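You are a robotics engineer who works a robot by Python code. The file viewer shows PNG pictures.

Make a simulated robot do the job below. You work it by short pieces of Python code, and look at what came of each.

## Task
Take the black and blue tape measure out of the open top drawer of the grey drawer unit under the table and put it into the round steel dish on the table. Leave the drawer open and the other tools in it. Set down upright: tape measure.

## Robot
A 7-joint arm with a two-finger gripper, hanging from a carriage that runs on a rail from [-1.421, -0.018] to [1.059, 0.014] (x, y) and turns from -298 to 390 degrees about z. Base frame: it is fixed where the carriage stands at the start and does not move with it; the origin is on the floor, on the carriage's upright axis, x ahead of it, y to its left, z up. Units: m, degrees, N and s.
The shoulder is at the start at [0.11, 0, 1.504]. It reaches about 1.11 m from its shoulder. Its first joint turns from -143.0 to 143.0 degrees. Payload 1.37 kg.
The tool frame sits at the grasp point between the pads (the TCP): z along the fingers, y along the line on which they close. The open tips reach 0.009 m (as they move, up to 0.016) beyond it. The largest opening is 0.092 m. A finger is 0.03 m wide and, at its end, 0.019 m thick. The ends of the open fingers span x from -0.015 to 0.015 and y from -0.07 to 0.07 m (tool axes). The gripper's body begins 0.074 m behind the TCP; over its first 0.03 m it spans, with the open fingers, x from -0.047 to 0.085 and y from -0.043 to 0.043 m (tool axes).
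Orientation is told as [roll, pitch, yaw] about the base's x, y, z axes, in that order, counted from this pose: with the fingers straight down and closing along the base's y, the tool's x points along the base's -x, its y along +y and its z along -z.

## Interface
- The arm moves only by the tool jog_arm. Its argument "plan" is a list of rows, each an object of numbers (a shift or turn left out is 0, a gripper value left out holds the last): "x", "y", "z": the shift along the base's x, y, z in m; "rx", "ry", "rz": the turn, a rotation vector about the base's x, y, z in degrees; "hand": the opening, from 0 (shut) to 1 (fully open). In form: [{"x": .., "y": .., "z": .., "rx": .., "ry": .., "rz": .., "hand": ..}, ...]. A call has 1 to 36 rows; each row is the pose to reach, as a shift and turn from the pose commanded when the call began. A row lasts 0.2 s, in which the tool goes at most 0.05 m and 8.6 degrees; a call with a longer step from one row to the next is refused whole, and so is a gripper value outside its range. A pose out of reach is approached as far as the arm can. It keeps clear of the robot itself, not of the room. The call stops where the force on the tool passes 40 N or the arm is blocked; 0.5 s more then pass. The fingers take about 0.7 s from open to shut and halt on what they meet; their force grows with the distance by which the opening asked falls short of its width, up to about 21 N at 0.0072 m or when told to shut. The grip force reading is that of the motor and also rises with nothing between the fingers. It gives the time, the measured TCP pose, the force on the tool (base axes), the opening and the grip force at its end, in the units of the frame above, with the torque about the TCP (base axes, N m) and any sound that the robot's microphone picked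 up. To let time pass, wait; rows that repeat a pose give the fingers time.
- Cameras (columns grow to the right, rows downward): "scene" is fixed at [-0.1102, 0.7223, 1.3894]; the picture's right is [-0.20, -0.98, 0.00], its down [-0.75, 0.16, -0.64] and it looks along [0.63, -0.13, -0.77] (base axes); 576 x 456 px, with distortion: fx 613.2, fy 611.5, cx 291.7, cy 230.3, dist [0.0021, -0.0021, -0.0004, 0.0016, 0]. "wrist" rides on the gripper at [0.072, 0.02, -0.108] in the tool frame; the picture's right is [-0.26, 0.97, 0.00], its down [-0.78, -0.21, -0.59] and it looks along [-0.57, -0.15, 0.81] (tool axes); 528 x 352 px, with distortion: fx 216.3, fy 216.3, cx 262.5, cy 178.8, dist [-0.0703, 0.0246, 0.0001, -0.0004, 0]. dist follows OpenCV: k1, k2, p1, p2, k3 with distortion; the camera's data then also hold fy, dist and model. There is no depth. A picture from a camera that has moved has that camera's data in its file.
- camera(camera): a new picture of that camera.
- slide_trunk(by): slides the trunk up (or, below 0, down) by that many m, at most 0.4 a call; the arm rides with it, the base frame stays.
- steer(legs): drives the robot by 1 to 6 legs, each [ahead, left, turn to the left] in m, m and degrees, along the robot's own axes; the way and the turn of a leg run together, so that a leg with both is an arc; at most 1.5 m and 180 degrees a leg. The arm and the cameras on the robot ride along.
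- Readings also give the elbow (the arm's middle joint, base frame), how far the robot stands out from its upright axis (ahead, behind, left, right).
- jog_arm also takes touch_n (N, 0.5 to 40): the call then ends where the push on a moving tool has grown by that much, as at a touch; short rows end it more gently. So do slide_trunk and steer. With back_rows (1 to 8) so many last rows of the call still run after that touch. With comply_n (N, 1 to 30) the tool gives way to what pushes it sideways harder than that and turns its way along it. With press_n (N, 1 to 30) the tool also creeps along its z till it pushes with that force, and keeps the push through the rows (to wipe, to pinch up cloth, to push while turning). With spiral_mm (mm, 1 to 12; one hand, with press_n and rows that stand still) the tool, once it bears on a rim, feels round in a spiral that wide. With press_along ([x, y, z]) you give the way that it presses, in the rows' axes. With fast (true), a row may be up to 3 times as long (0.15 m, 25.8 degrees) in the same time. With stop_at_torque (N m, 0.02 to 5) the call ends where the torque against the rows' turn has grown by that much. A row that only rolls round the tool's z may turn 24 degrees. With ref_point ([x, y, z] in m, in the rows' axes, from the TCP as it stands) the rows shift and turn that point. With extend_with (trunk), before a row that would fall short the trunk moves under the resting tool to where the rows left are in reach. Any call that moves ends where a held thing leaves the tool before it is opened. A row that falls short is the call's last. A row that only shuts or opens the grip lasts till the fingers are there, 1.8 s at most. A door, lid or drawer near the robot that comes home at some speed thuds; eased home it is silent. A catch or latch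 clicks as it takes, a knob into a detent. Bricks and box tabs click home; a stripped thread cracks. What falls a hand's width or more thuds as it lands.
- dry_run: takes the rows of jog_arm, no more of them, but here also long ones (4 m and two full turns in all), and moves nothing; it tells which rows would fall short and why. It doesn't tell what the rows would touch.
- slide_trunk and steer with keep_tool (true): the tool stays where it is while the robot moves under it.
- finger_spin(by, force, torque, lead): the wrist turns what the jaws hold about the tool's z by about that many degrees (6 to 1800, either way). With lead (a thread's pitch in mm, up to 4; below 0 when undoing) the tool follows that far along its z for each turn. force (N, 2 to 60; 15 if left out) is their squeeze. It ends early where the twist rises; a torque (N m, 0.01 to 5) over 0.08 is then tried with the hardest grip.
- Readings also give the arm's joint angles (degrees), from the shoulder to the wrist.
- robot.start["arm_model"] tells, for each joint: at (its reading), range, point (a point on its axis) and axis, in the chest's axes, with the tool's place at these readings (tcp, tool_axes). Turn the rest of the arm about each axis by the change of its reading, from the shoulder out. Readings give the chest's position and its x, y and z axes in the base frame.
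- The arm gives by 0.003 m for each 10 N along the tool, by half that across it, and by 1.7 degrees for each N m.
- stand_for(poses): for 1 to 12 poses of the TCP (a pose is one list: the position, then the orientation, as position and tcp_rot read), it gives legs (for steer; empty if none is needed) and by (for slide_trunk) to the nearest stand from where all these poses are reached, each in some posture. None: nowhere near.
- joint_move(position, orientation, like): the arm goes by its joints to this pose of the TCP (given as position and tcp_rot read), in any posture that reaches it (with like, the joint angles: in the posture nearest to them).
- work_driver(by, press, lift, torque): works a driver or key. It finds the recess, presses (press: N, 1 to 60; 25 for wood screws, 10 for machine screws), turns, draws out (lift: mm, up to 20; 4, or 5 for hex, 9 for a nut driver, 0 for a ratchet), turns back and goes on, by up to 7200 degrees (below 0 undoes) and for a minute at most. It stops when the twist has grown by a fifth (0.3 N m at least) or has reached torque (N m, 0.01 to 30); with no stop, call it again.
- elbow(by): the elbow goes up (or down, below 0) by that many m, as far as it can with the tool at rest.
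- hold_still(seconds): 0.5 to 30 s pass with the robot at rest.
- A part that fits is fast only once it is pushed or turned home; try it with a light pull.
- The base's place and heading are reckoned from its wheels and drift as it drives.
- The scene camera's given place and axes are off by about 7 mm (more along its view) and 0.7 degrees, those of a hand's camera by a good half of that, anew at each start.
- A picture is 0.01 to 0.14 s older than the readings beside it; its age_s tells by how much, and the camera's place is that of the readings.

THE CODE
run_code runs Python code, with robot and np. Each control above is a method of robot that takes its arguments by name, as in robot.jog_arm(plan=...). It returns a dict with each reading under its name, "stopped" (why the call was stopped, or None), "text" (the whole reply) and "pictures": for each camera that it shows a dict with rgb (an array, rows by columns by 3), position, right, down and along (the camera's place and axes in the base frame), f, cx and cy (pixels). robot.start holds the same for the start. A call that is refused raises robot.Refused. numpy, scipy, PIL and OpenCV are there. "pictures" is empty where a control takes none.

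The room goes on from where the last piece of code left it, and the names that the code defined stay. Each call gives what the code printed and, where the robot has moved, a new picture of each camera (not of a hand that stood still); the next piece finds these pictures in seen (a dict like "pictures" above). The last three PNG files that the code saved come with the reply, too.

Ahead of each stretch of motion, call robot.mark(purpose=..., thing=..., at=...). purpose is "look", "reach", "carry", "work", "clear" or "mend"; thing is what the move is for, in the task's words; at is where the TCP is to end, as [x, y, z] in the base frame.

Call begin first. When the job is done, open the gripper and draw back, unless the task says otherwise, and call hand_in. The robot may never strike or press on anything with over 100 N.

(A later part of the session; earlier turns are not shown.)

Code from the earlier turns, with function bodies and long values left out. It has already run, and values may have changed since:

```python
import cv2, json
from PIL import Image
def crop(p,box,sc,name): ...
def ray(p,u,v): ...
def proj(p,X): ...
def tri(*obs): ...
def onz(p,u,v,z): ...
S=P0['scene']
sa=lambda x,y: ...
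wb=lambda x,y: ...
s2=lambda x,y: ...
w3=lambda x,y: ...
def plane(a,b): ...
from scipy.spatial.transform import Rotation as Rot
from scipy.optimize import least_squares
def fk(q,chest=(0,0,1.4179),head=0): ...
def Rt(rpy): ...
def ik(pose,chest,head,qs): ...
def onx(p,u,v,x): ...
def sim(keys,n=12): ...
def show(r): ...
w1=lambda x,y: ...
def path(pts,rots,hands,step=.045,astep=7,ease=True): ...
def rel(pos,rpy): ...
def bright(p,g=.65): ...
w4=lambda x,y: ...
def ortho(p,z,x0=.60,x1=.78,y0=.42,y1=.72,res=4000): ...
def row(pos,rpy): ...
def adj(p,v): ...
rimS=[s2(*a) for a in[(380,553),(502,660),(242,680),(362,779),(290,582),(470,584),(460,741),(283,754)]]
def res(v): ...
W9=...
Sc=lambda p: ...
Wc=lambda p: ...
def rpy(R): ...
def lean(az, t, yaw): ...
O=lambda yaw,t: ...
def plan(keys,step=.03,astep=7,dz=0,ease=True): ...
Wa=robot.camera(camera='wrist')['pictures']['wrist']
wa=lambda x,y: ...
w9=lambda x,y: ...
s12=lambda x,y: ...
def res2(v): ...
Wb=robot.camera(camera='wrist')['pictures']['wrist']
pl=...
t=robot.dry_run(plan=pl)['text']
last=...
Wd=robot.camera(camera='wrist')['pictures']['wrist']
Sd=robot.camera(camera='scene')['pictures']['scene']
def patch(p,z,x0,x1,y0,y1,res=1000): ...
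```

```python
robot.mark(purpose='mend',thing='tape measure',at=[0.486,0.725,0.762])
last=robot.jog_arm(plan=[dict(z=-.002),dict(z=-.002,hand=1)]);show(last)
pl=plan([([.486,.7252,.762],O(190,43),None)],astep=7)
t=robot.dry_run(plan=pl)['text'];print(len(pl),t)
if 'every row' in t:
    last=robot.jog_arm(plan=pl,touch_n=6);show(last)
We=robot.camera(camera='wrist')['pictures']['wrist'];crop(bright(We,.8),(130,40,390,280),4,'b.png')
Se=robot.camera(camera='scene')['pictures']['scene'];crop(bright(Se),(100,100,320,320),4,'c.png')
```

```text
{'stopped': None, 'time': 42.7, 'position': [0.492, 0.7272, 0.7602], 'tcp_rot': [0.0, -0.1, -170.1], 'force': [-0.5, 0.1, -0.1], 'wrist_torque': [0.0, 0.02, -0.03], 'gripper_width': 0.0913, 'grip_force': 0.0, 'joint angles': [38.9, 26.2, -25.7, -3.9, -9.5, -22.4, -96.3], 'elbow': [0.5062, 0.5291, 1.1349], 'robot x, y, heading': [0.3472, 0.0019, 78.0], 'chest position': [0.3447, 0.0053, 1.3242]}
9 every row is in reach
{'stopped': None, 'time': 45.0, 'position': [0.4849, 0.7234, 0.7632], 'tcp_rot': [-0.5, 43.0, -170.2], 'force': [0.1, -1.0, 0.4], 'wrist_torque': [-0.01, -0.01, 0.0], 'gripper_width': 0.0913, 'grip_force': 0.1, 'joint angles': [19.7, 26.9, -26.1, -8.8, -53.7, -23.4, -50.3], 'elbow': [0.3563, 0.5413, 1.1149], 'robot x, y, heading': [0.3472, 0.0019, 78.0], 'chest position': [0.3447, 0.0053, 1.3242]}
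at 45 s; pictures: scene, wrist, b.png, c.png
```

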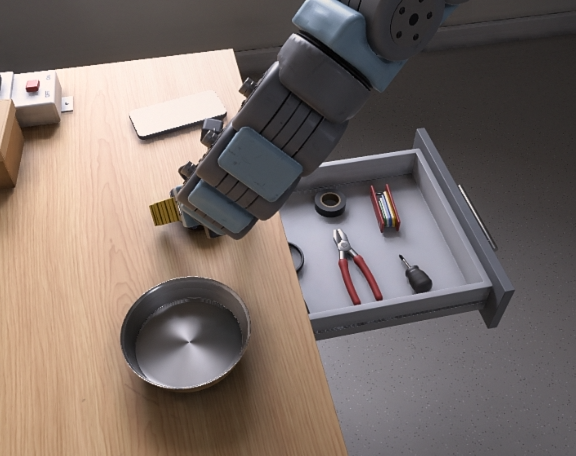

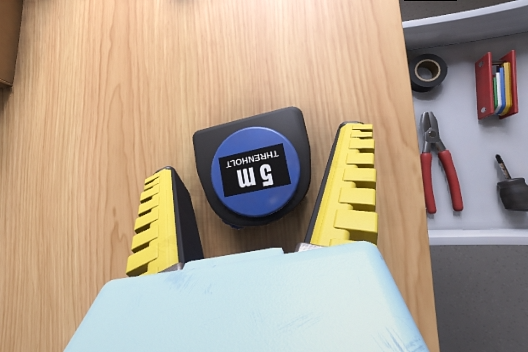

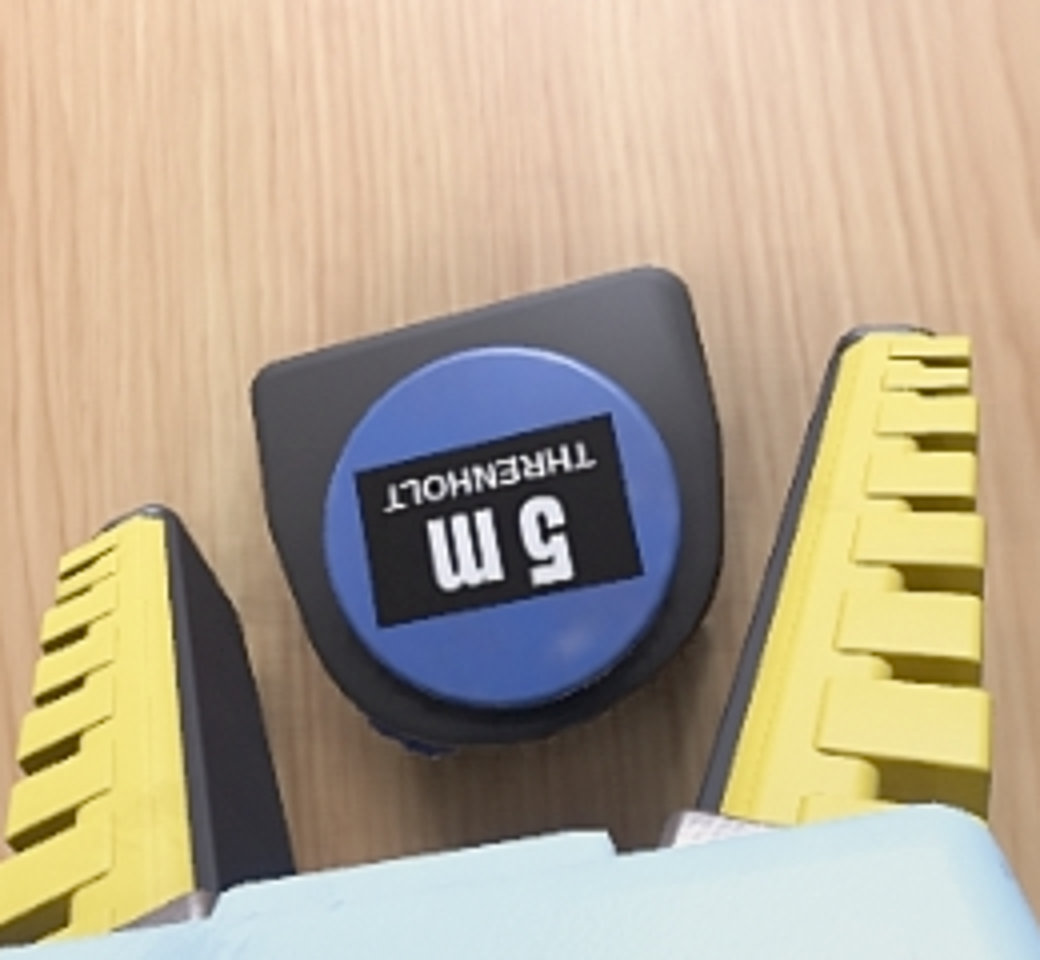

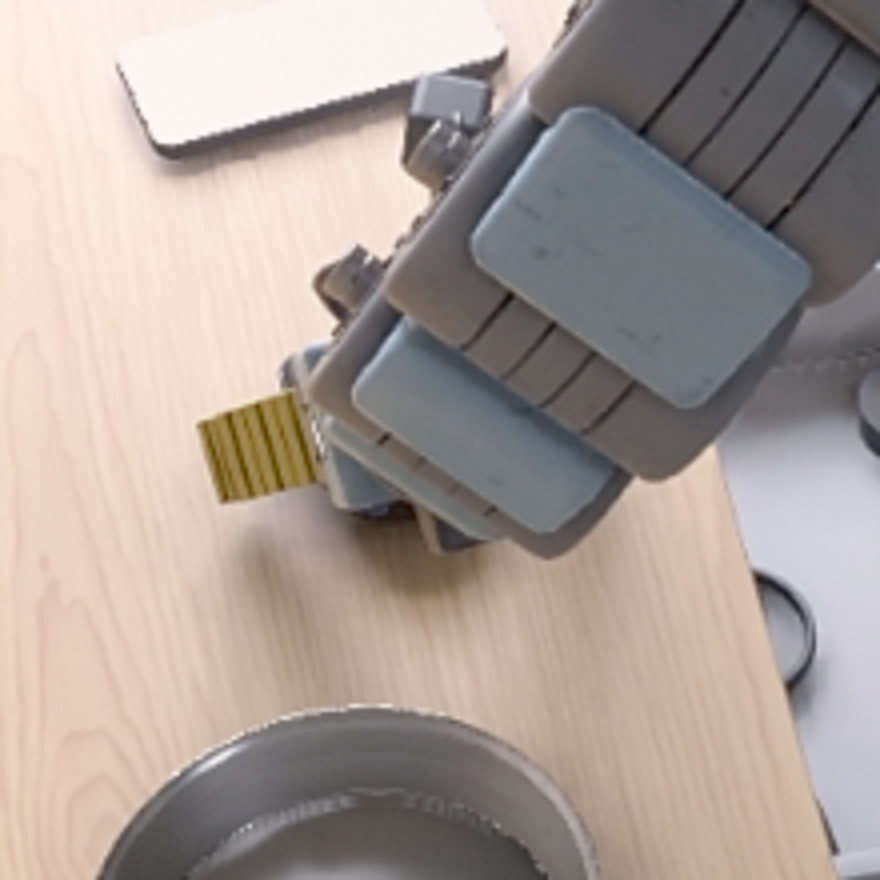

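```python
def lab(p,pts):return np.array([onz(Wc(p),130+(x+.5)/4-.5,40+(y+.5)/4-.5,.7745) for x,y in pts])
L=lab(We,[(356,472),(610,412),(644,574),(379,629)]);c=L.mean(0);print(L,c)
up=(L[2]+L[3]-L[0]-L[1]);ln=(L[1]+L[2]-L[0]-L[3]);print(np.degrees(np.arctan2(up[1],up[0])),np.degrees(np.arctan2(ln[1],ln[0]))-90,np.linalg.norm(up)/2,np.linalg.norm(ln)/2)
e=np.array(last['position'])-c;print('tcp u,l',e@up/np.linalg.norm(up),e@ln/np.linalg.norm(ln))
```

```text
[[0.4933 0.743  0.7745]
 [0.4994 0.7061 0.7745]
 [0.477  0.7023 0.7745]
 [0.4706 0.7396 0.7745]] [0.4851 0.7228 0.7745]
-170.92954346393168 -170.43753233221298 0.02283555342005095 0.037622765714391666
tcp u,l 7.033987617704511e-05 -0.0006700397889769901
at 45 s; pictures: none, as the robot has not moved
```

```python
robot.mark(purpose='mend',thing='tape measure',at=[0.488,0.724,0.762])
last=robot.jog_arm(plan=[dict(x=.003,y=.0005,z=-.001,hand=.93),dict(x=.003,y=.0005,z=-.001,hand=0)]);show(last)
last=robot.jog_arm(plan=[dict(hand=0)]) if last['grip_force']<15 else last
show(last);G2=dict(last)
Wf=robot.camera(camera='wrist')['pictures']['wrist'];crop(bright(Wf,.8),(130,40,390,280),4,'a.png')
if .06<last['gripper_width']<.08 and abs(last['force'][2])<8:
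    robot.mark(purpose='carry',thing='tape measure',at=[0.277,0.764,0.77])
    last=robot.jog_arm(plan=plan([([.485,.725,.777],O(190,41),None),([.455,.731,.795],O(183,20),None)],step=.012,astep=5));show(last)
    Wg=robot.camera(camera='wrist')['pictures']['wrist'];crop(bright(Wg,.8),(130,40,390,280),4,'b.png')
```

```text
{'stopped': None, 'time': 46.2, 'position': [0.4872, 0.7232, 0.7599], 'tcp_rot': [-0.3, 43.0, -170.1], 'force': [-0.6, 0.1, 0.0], 'wrist_torque': [-0.04, -0.02, 0.06], 'gripper_width': 0.072, 'grip_force': 18.4, 'joint angles': [19.5, 26.8, -25.7, -8.8, -54.1, -23.4, -50.5], 'elbow': [0.3556, 0.5462, 1.1142], 'robot x, y, heading': [0.3472, 0.0019, 78.0], 'chest position': [0.3447, 0.0053, 1.3241]}
{'stopped': None, 'time': 46.2, 'position': [0.4872, 0.7232, 0.7599], 'tcp_rot': [-0.3, 43.0, -170.1], 'force': [-0.6, 0.1, 0.0], 'wrist_torque': [-0.04, -0.02, 0.06], 'gripper_width': 0.072, 'grip_force': 18.4, 'joint angles': [19.5, 26.8, -25.7, -8.8, -54.1, -23.4, -50.5], 'elbow': [0.3556, 0.5462, 1.1142], 'robot x, y, heading': [0.3472, 0.0019, 78.0], 'chest position': [0.3447, 0.0053, 1.3241]}
{'stopped': None, 'time': 48.4, 'position': [0.4556, 0.7319, 0.7958], 'tcp_rot': [0.0, 20.2, -176.6], 'force': [0.8, -1.0, -2.5], 'wrist_torque': [0.01, -0.02, -0.01], 'gripper_width': 0.072, 'grip_force': 18.4, 'joint angles': [31.4, 28.7, -30.1, -6.2, -24.4, -23.4, -66.9], 'elbow': [0.4114, 0.5496, 1.1652], 'robot x, y, heading': [0.3472, 0.0019, 78.0], 'chest position': [0.3437, 0.005, 1.3238]}
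at 48 s; pictures: scene, wrist, a.png, b.png
```

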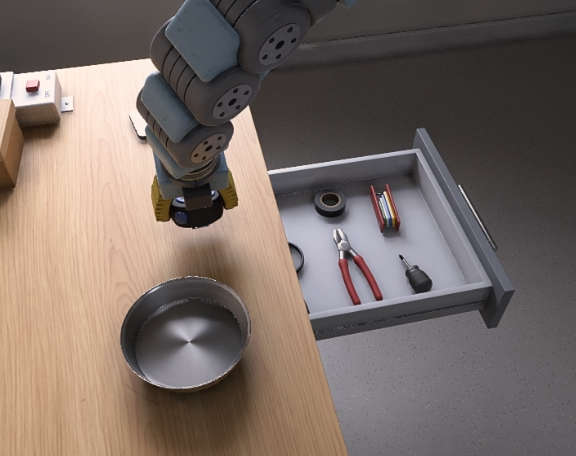

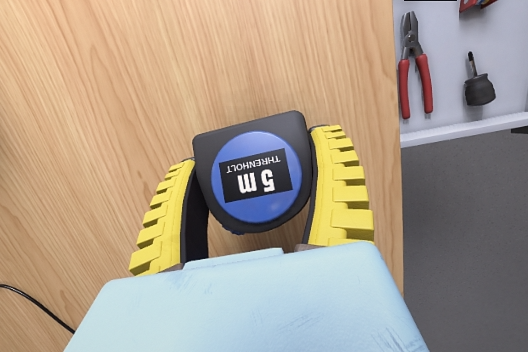

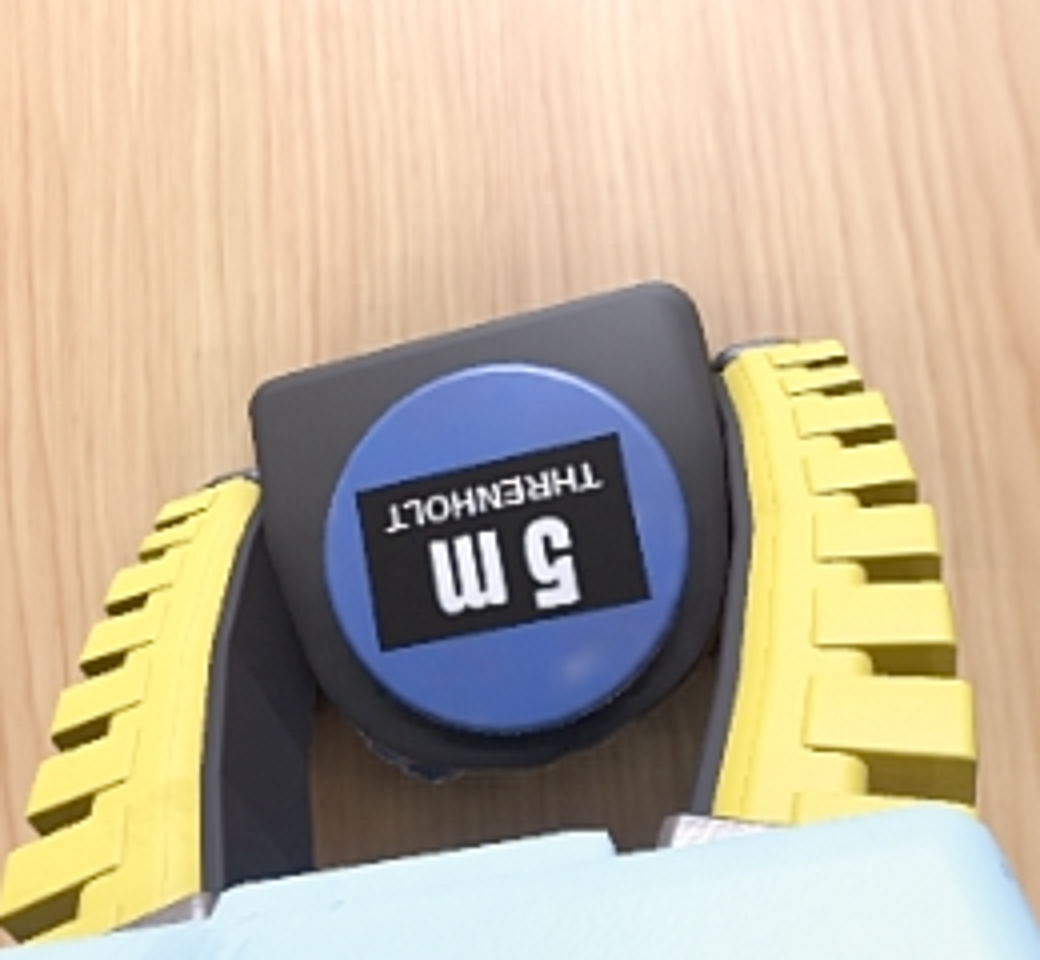

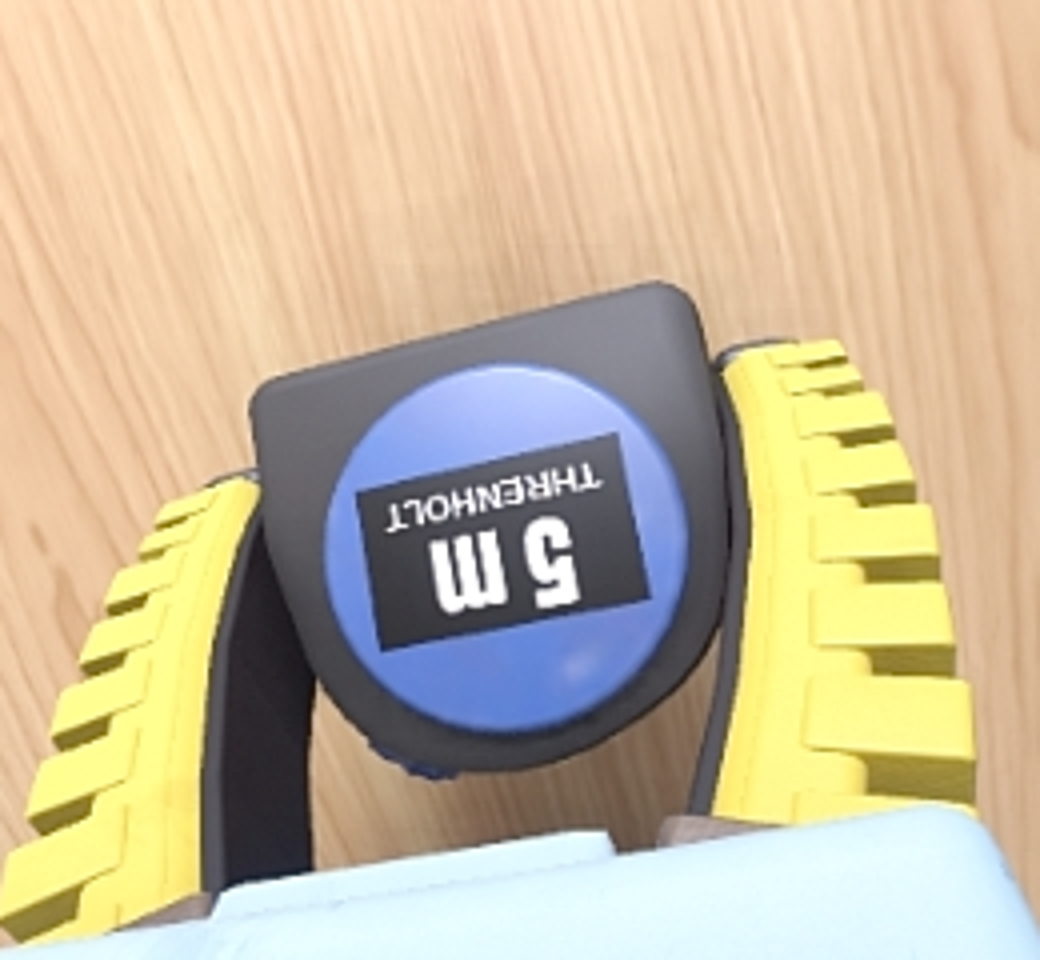

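```python
pl=plan([([.41,.741,.823],O(175,-3),None),([.35,.752,.834],O(166,-28),None),([.295,.761,.828],O(157,-44),None),([.277,.764,.812],O(155,-47),None)],step=.016,astep=5.5)
t=robot.dry_run(plan=pl)['text'];print(len(pl),t)
if 'every row' in t:
    last=robot.jog_arm(plan=pl);show(last)
    Wh=robot.camera(camera='wrist')['pictures']['wrist'];crop(bright(Wh,.8),(130,40,390,280),4,'b.png')
    Sh=robot.camera(camera='scene')['pictures']['scene'];crop(bright(Sh),(80,180,320,420),4,'c.png')
    Image.fromarray(ortho(Wc(Wh),.776,.18,.38,.66,.86)).save('a.png')
```

```text
17 every row is in reach
{'stopped': None, 'time': 52.1, 'position': [0.2777, 0.7643, 0.8121], 'tcp_rot': [0.7, -46.8, 154.5], 'force': [0.2, 0.0, -2.2], 'wrist_torque': [-0.01, -0.06, 0.02], 'gripper_width': 0.072, 'grip_force': 18.8, 'joint angles': [45.1, 12.1, -29.6, 8.5, 2.4, -26.7, -81.0], 'elbow': [0.4336, 0.4621, 1.0184], 'robot x, y, heading': [0.3472, 0.0019, 78.0], 'chest position': [0.3443, 0.0035, 1.3239]}
at 52 s; pictures: scene, wrist, b.png, c.png, a.png
```

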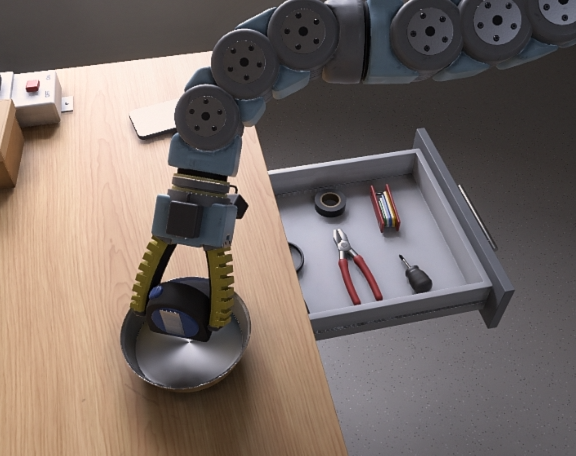

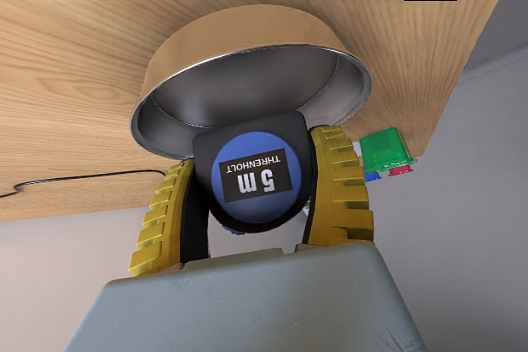

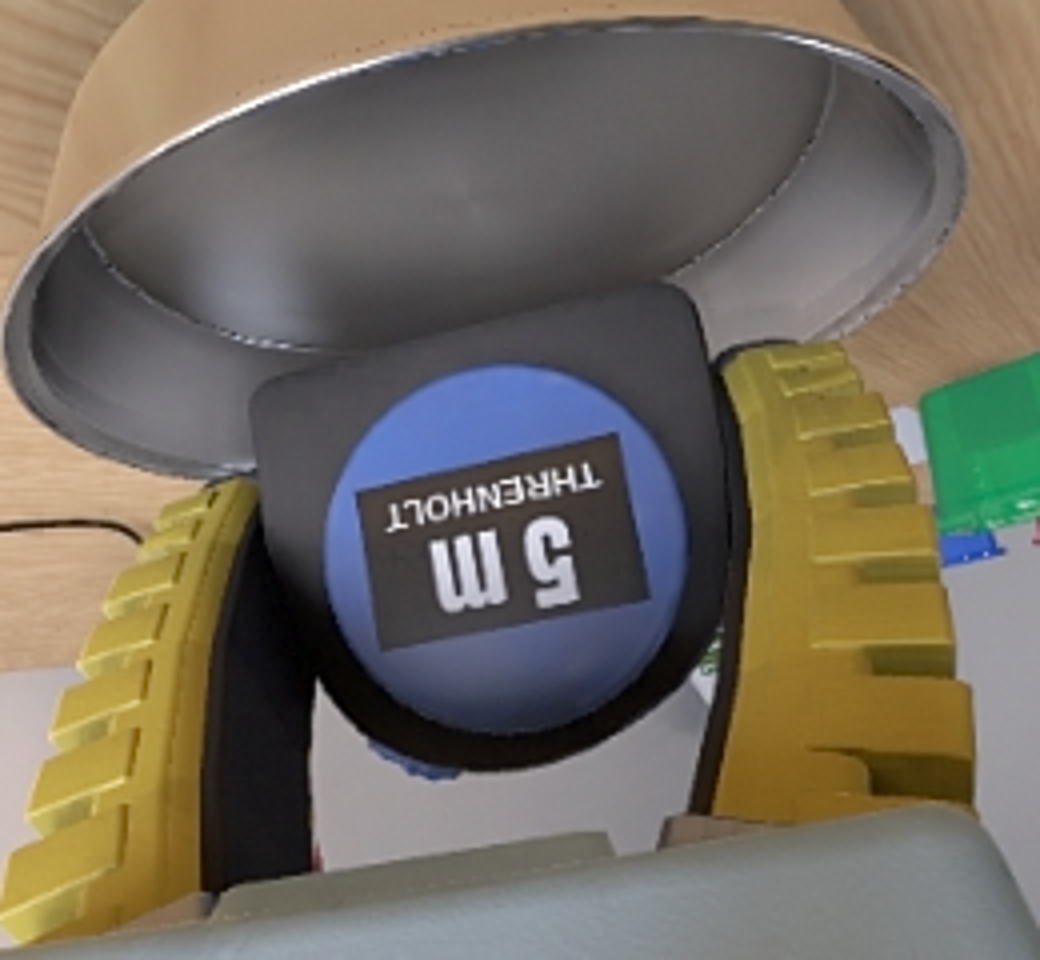

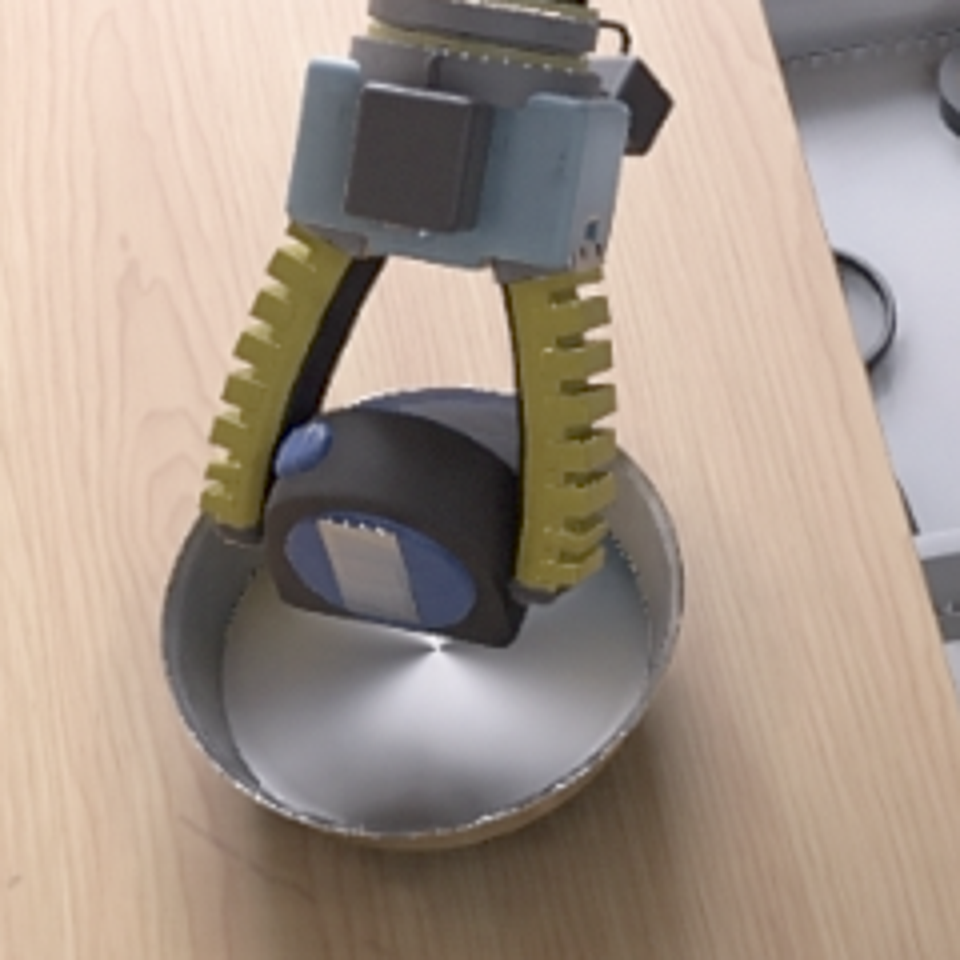

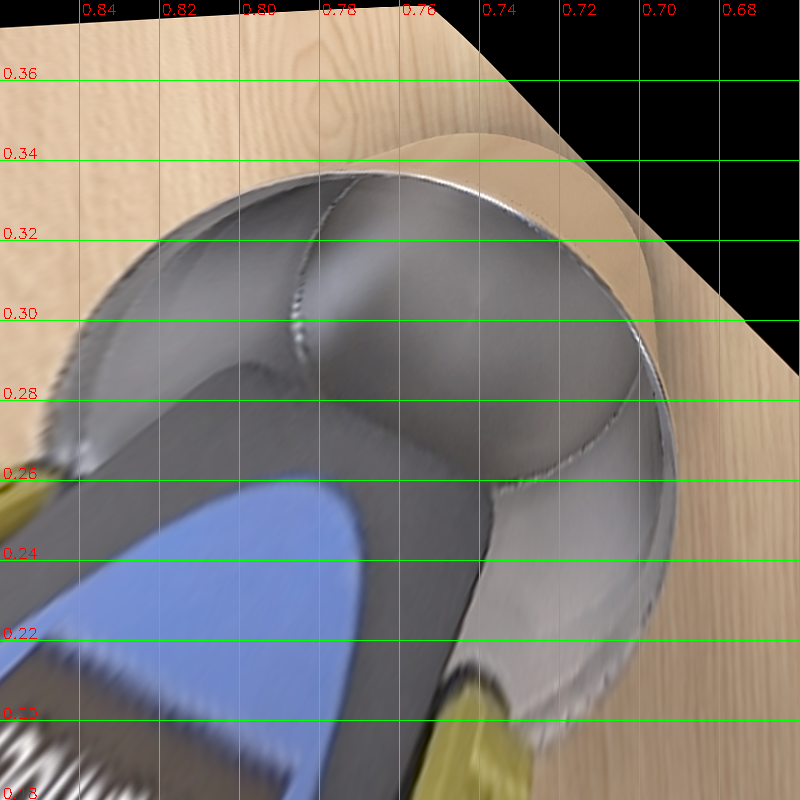

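```python
wh=lambda x,y:(Wh,130+(x+.5)/4-.5,40+(y+.5)/4-.5)
rimH=[wh(*a) for a in[(4,340),(40,250),(150,153),(330,68),(500,28),(660,17),(850,45),(940,100),(970,180),(930,262),(860,325),(50,430),(150,474)]]
def rr(v):
    r=[]
    for p,u,w in rimS+rimH:
        P=onz(Sc(p) if p is S else Wc(p),u,w,v[2]) ;o,d=ray(Sc(p) if p is S else Wc(p),u,w);P=o+d*(v[2]-o[2])/d[2];r.append(np.hypot(P[0]-v[0],P[1]-v[1])-v[3])
    return np.array(r)*1000
f=least_squares(rr,[.27,.763,.78,.075],x_scale=.01);print(f.x,f.fun.round(1))
bot=[wh(*a) for a in[(85,232),(150,300),(250,342),(330,350),(700,258),(780,190),(825,120),(835,68)]]
def rb(v):
    r=[]
    for p,u,w in bot:
        o,d=ray(Wc(p),u,w);P=o+d*(v[0]-o[2])/d[2];r.append(np.hypot(P[0]-f.x[0],P[1]-f.x[1])-v[1])
    return np.array(r)*1000
g=least_squares(rb,[.74,.064],x_scale=.01);print(g.x,g.fun.round(1))
# label pose from its corners
Lp=np.array([wh(*a)[1:] for a in[(356,492),(619,432),(651,599),(381,652)]])
obj=np.array([[-.0188,-.0114,0],[.0188,-.0114,0],[.0188,.0114,0],[-.0188,.0114,0]])
K=np.array([[216.3,0,262.5],[0,216.3,178.8],[0,0,1]]);ok,rv,tv=cv2.solvePnP(obj,Lp,K,Wh['dist'])
q=Wc(Wh);B=np.c_[q['right'],q['down'],q['along']];print(B@cv2.Rodrigues(rv)[0],q['position']+B@tv[:,0])
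Rrel=Rt(last['tcp_rot'])@Rt(G2['tcp_rot']).T;print('face normal',Rrel@[0,0,1],'up',Rrel@[np.cos(np.radians(189.7)),np.sin(np.radians(189.7)),0])
```

```text
[0.2689 0.7633 0.7812 0.0735] [ 1.1  1.3 -0.5  0.9  2.6  0.9  1.3 -0.7 -1.3 -1.  -0.5 -0.  -0.1 -0.2 -0.2 -0.4 -0.5 -1.  -1.3 -0.7  0.5]
[0.7523 0.0623] [-0.2 -0.1  0.6 -0.9  0.4  0.2  0.2 -0.1]
[[-0.412   0.0161 -0.911 ]
 [-0.9108  0.0195  0.4123]
 [ 0.0244  0.9997  0.0066]] [0.2904 0.7561 0.8156]
face normal [ 0.908  -0.419   0.0034] up [0.0034 0.0154 0.9999]
at 52 s; pictures: none, as the robot has not moved
```

```python
print(tri((Wc(Wh),*wh(472,205)[1:]),(Sc(S),*s2(378,684)[1:])))
robot.mark(purpose='carry',thing='tape measure',at=[0.269,0.763,0.78])
o=rpy(Rot.from_rotvec([.016,-.005,0]).as_matrix()@Rt(last['tcp_rot']))
pl=plan([([.2705,.7635,.80],o,None),([.2692,.7632,.787],o,None)],step=.005,ease=False)
for i in range(1,15):
    r_=dict(pl[-1]);r_['z']-=.0015;pl.append(r_)
last=robot.jog_arm(plan=pl,touch_n=3);show(last);print(last['text'])
Wi=robot.camera(camera='wrist')['pictures']['wrist'];crop(bright(Wi,.8),(100,40,420,280),3,'b.png')
Si=robot.camera(camera='scene')['pictures']['scene'];crop(bright(Si),(100,230,280,410),6,'c.png')
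```

```text
(array([0.2684, 0.7631, 0.753 ]), [0.0, 0.0])
{'stopped': "stopped in row 10: the force on the tool changed by as much as was asked; the commanded pose now lies on the row's line, as far along as the tool got", 'time': 54.7, 'position': [0.2686, 0.7643, 0.7843], 'tcp_rot': [-0.5, -47.5, 155.5], 'force': [-0.2, 0.4, -1.8], 'wrist_torque': [0.04, 0.02, 0.0], 'gripper_width': 0.072, 'grip_force': 18.8, 'joint angles': [44.2, 12.5, -28.2, 6.9, 5.6, -24.5, -83.5], 'elbow': [0.4346, 0.4643, 1.0074], 'robot x, y, heading': [0.3472, 0.0019, 78.0], 'chest position': [0.3442, 0.0035, 1.3239]}
time: 54.7
position: [0.2686, 0.7643, 0.7843]
tcp_rot: [-0.5, -47.5, 155.5]
force: [-0.2, 0.4, -1.8]
wrist_torque: [0.04, 0.02, 0.0]
gripper_width: 0.072
grip_force: 18.8
joint angles: [44.2, 12.5, -28.2, 6.9, 5.6, -24.5, -83.5]
elbow: [0.4346, 0.4643, 1.0074]
joints allow a turn about the tool's z of: [250.0, -80.0]
trunk travel left (down, up): [-0.241, 0.34]
robot x, y, heading: [0.3472, 0.0019, 78.0]
stands out: [0.782, 0.14, 0.265, 0.152]
chest position: [0.3442, 0.0035, 1.3239]
chest axes: [[0.2097, 0.9778, -0.0001], [-0.9778, 0.2097, -0.0001], [-0.0001, 0.0001, 1.0]]
stopped in row 10: the force on the tool changed by as much as was asked; the commanded pose now lies on the row's line, as far along as the tool got
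at 55 s; pictures: scene, wrist, b.png, c.png
```

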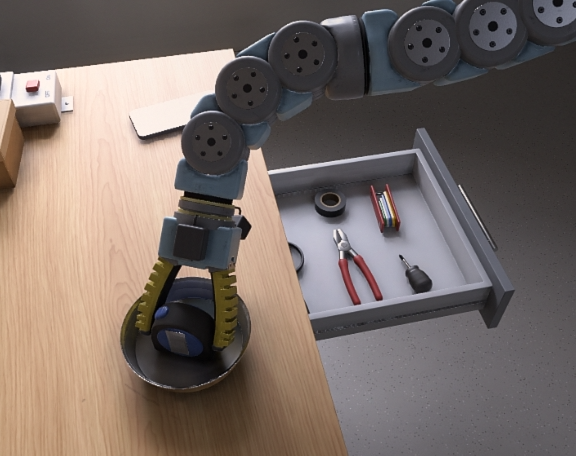

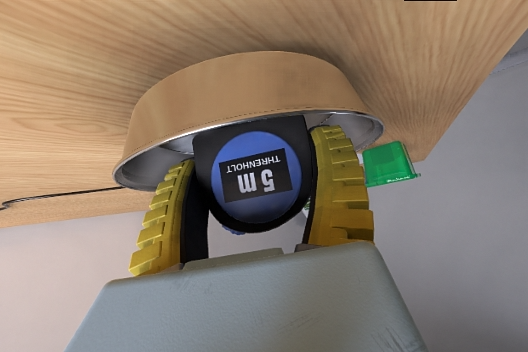

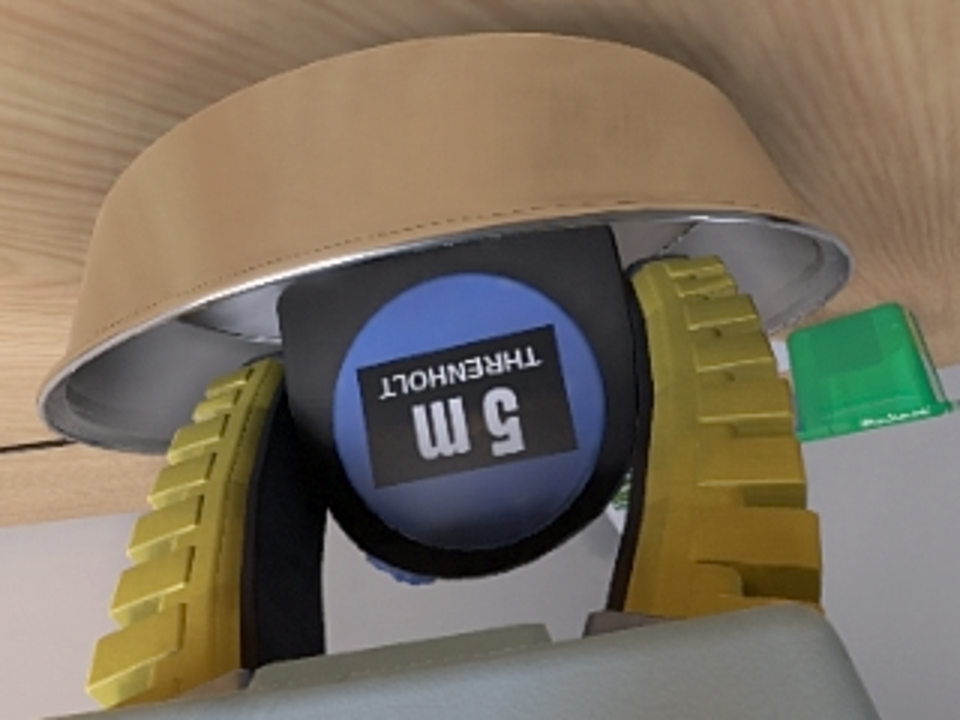

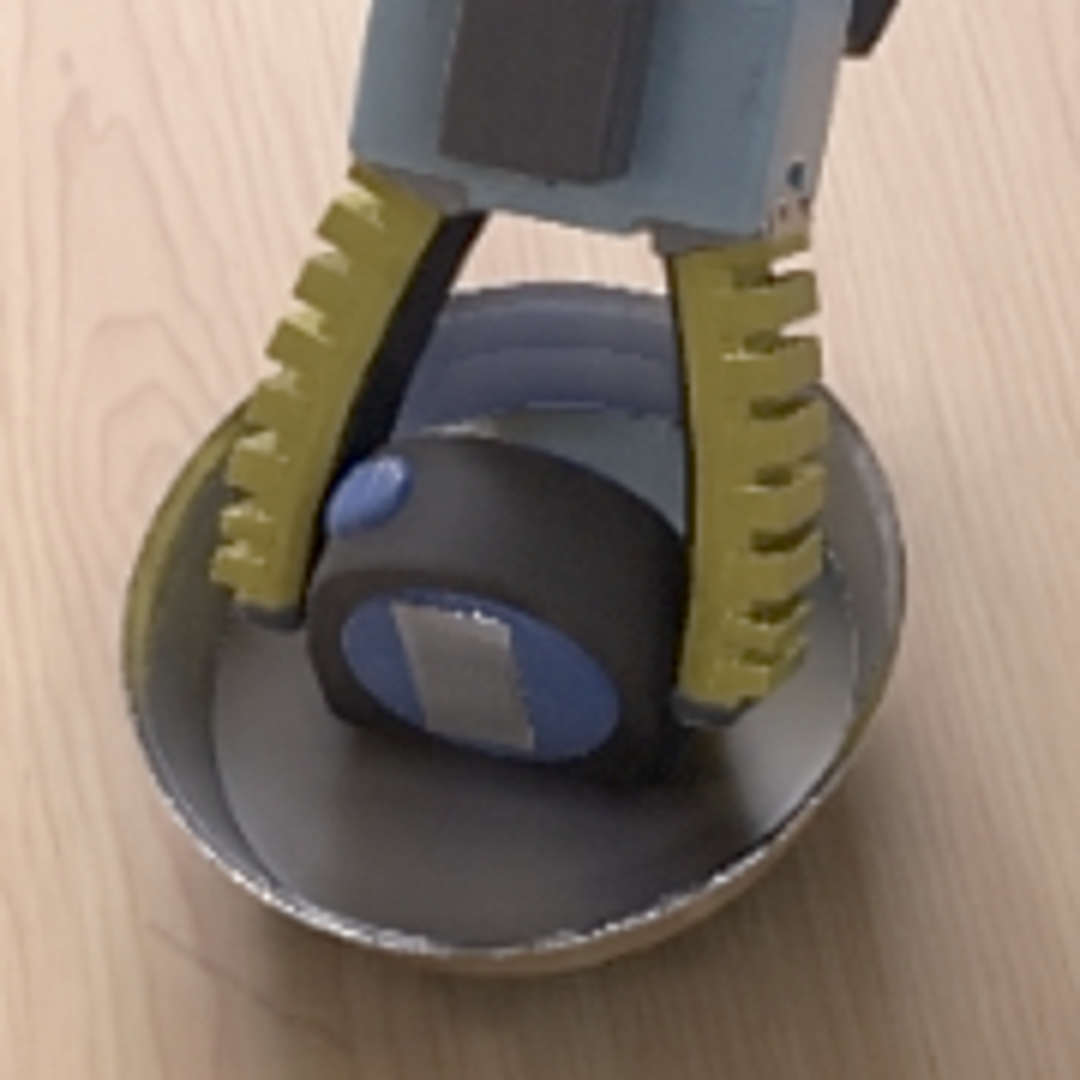

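```python
robot.mark(purpose='clear',thing='tape measure',at=[0.34,0.73,0.91])
last=robot.jog_arm(plan=[dict(z=-.001),dict(z=-.001,hand=.87)]);show(last)
Wj=robot.camera(camera='wrist')['pictures']['wrist'];crop(bright(Wj,.8),(100,40,420,280),3,'b.png')
Sj=robot.camera(camera='scene')['pictures']['scene'];crop(bright(Sj),(100,230,280,410),6,'c.png')
```

```text
{'stopped': None, 'time': 55.4, 'position': [0.2695, 0.7623, 0.7827], 'tcp_rot': [-0.7, -47.5, 155.6], 'force': [1.5, -0.5, -0.4], 'wrist_torque': [-0.01, 0.03, -0.01], 'gripper_width': 0.0807, 'grip_force': 0.6, 'joint angles': [44.3, 12.4, -28.2, 7.0, 5.5, -24.5, -83.7], 'elbow': [0.4348, 0.4615, 1.0069], 'robot x, y, heading': [0.3472, 0.0019, 78.0], 'chest position': [0.3442, 0.0036, 1.3239]}
at 55 s; pictures: scene, wrist, b.png, c.png
```

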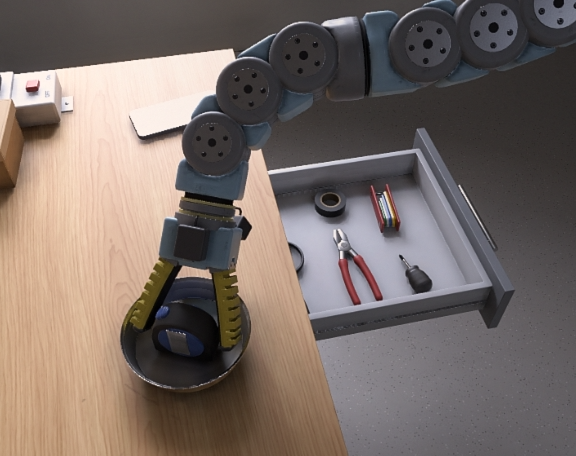

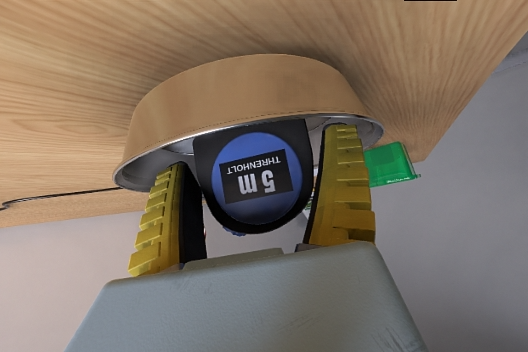

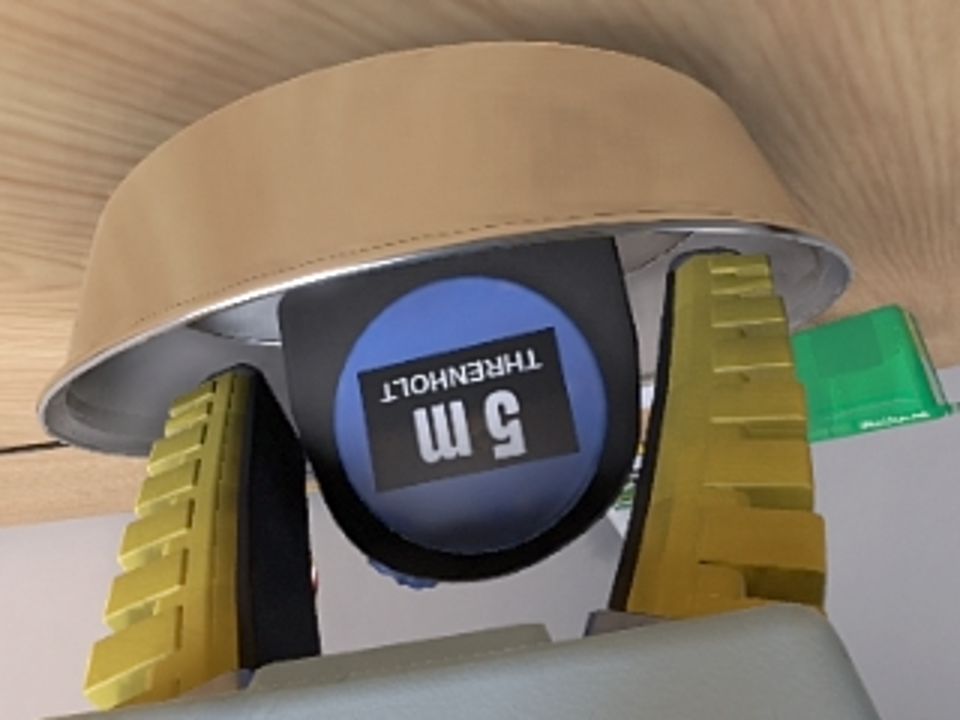

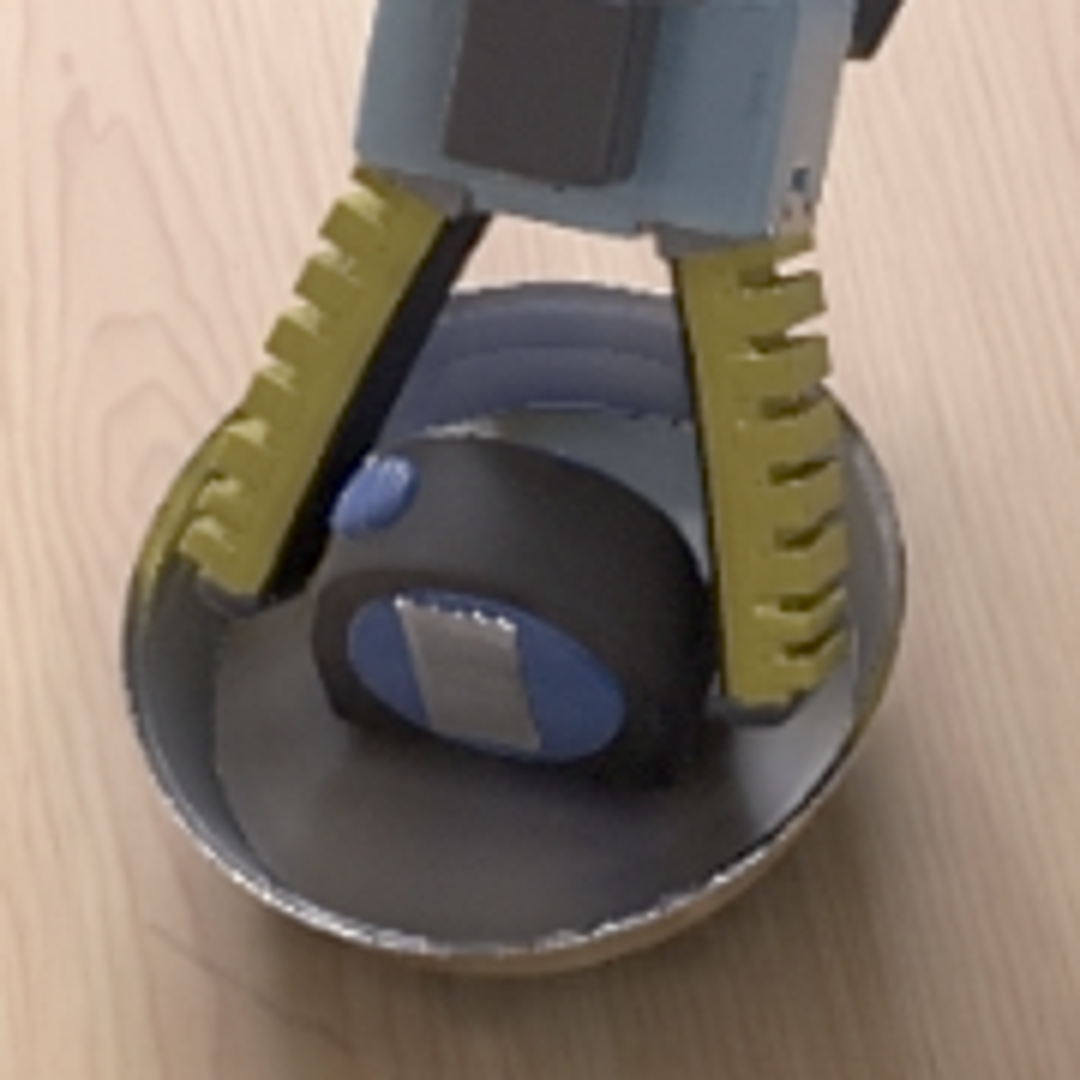

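```python
p=np.array(last['position']);b=np.array([np.cos(np.radians(-24.4)),np.sin(np.radians(-24.4)),0]);o=last['tcp_rot']
pl=plan([(p+.008*b+[0,0,.025],o,.877),(p+.03*b+[0,0,.065],o,1),(p+.07*b+[0,0,.125],O(155.6,-36),1)],step=.022)
t=robot.dry_run(plan=pl)['text'];print(len(pl),t)
if 'every row' in t:
    last=robot.jog_arm(plan=pl);show(last)
    Sk=robot.camera(camera='scene')['pictures']['scene'];crop(bright(Sk),(100,230,280,410),6,'c.png')
    Image.fromarray(np.hstack([S['rgb'],Sk['rgb']]).astype(np.uint8)).save('a.png')
```

```text
9 every row is in reach
{'stopped': None, 'time': 57.7, 'position': [0.3311, 0.7337, 0.907], 'tcp_rot': [-0.4, -35.8, 155.7], 'force': [-0.8, 0.4, -0.1], 'wrist_torque': [0.04, 0.01, -0.01], 'gripper_width': 0.0918, 'grip_force': 0.0, 'joint angles': [33.5, 10.7, -32.2, 19.2, -18.2, -38.3, -80.7], 'elbow': [0.3874, 0.462, 1.0692], 'robot x, y, heading': [0.3472, 0.0019, 78.0], 'chest position': [0.3442, 0.0036, 1.3239]}
at 58 s; pictures: scene, wrist, c.png, a.png
```

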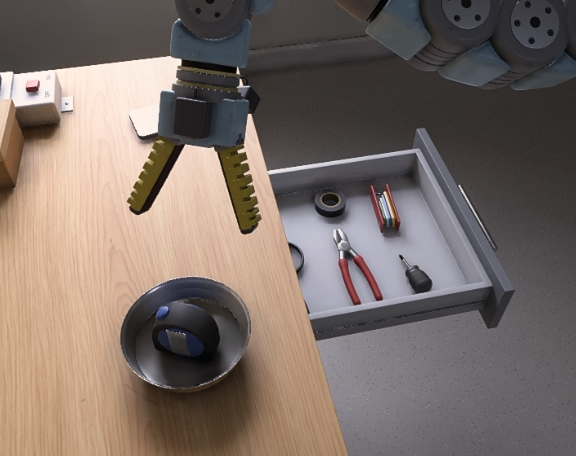

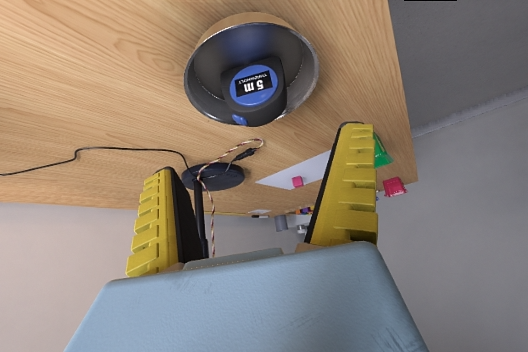

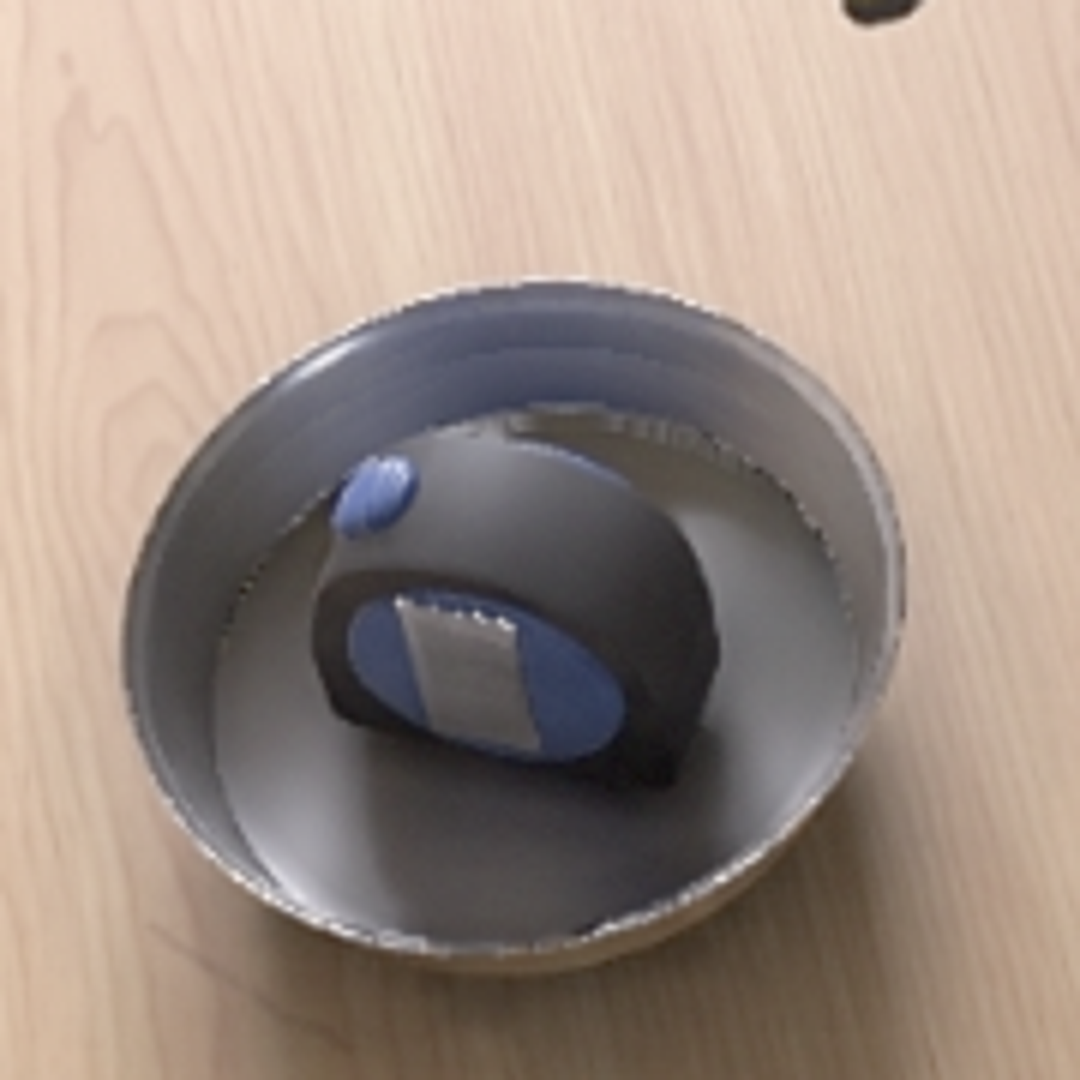

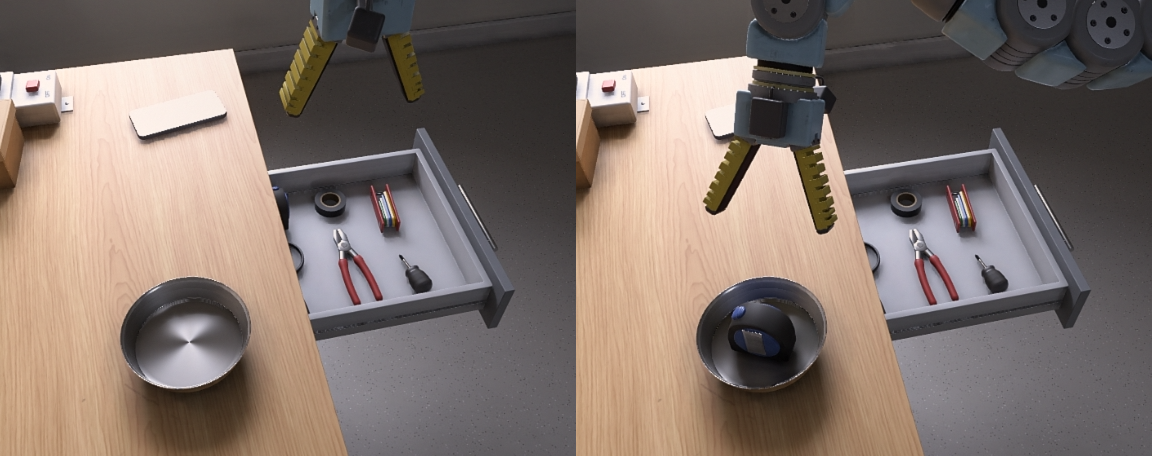

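Request:
hand_in()

```text
Handed in.
```

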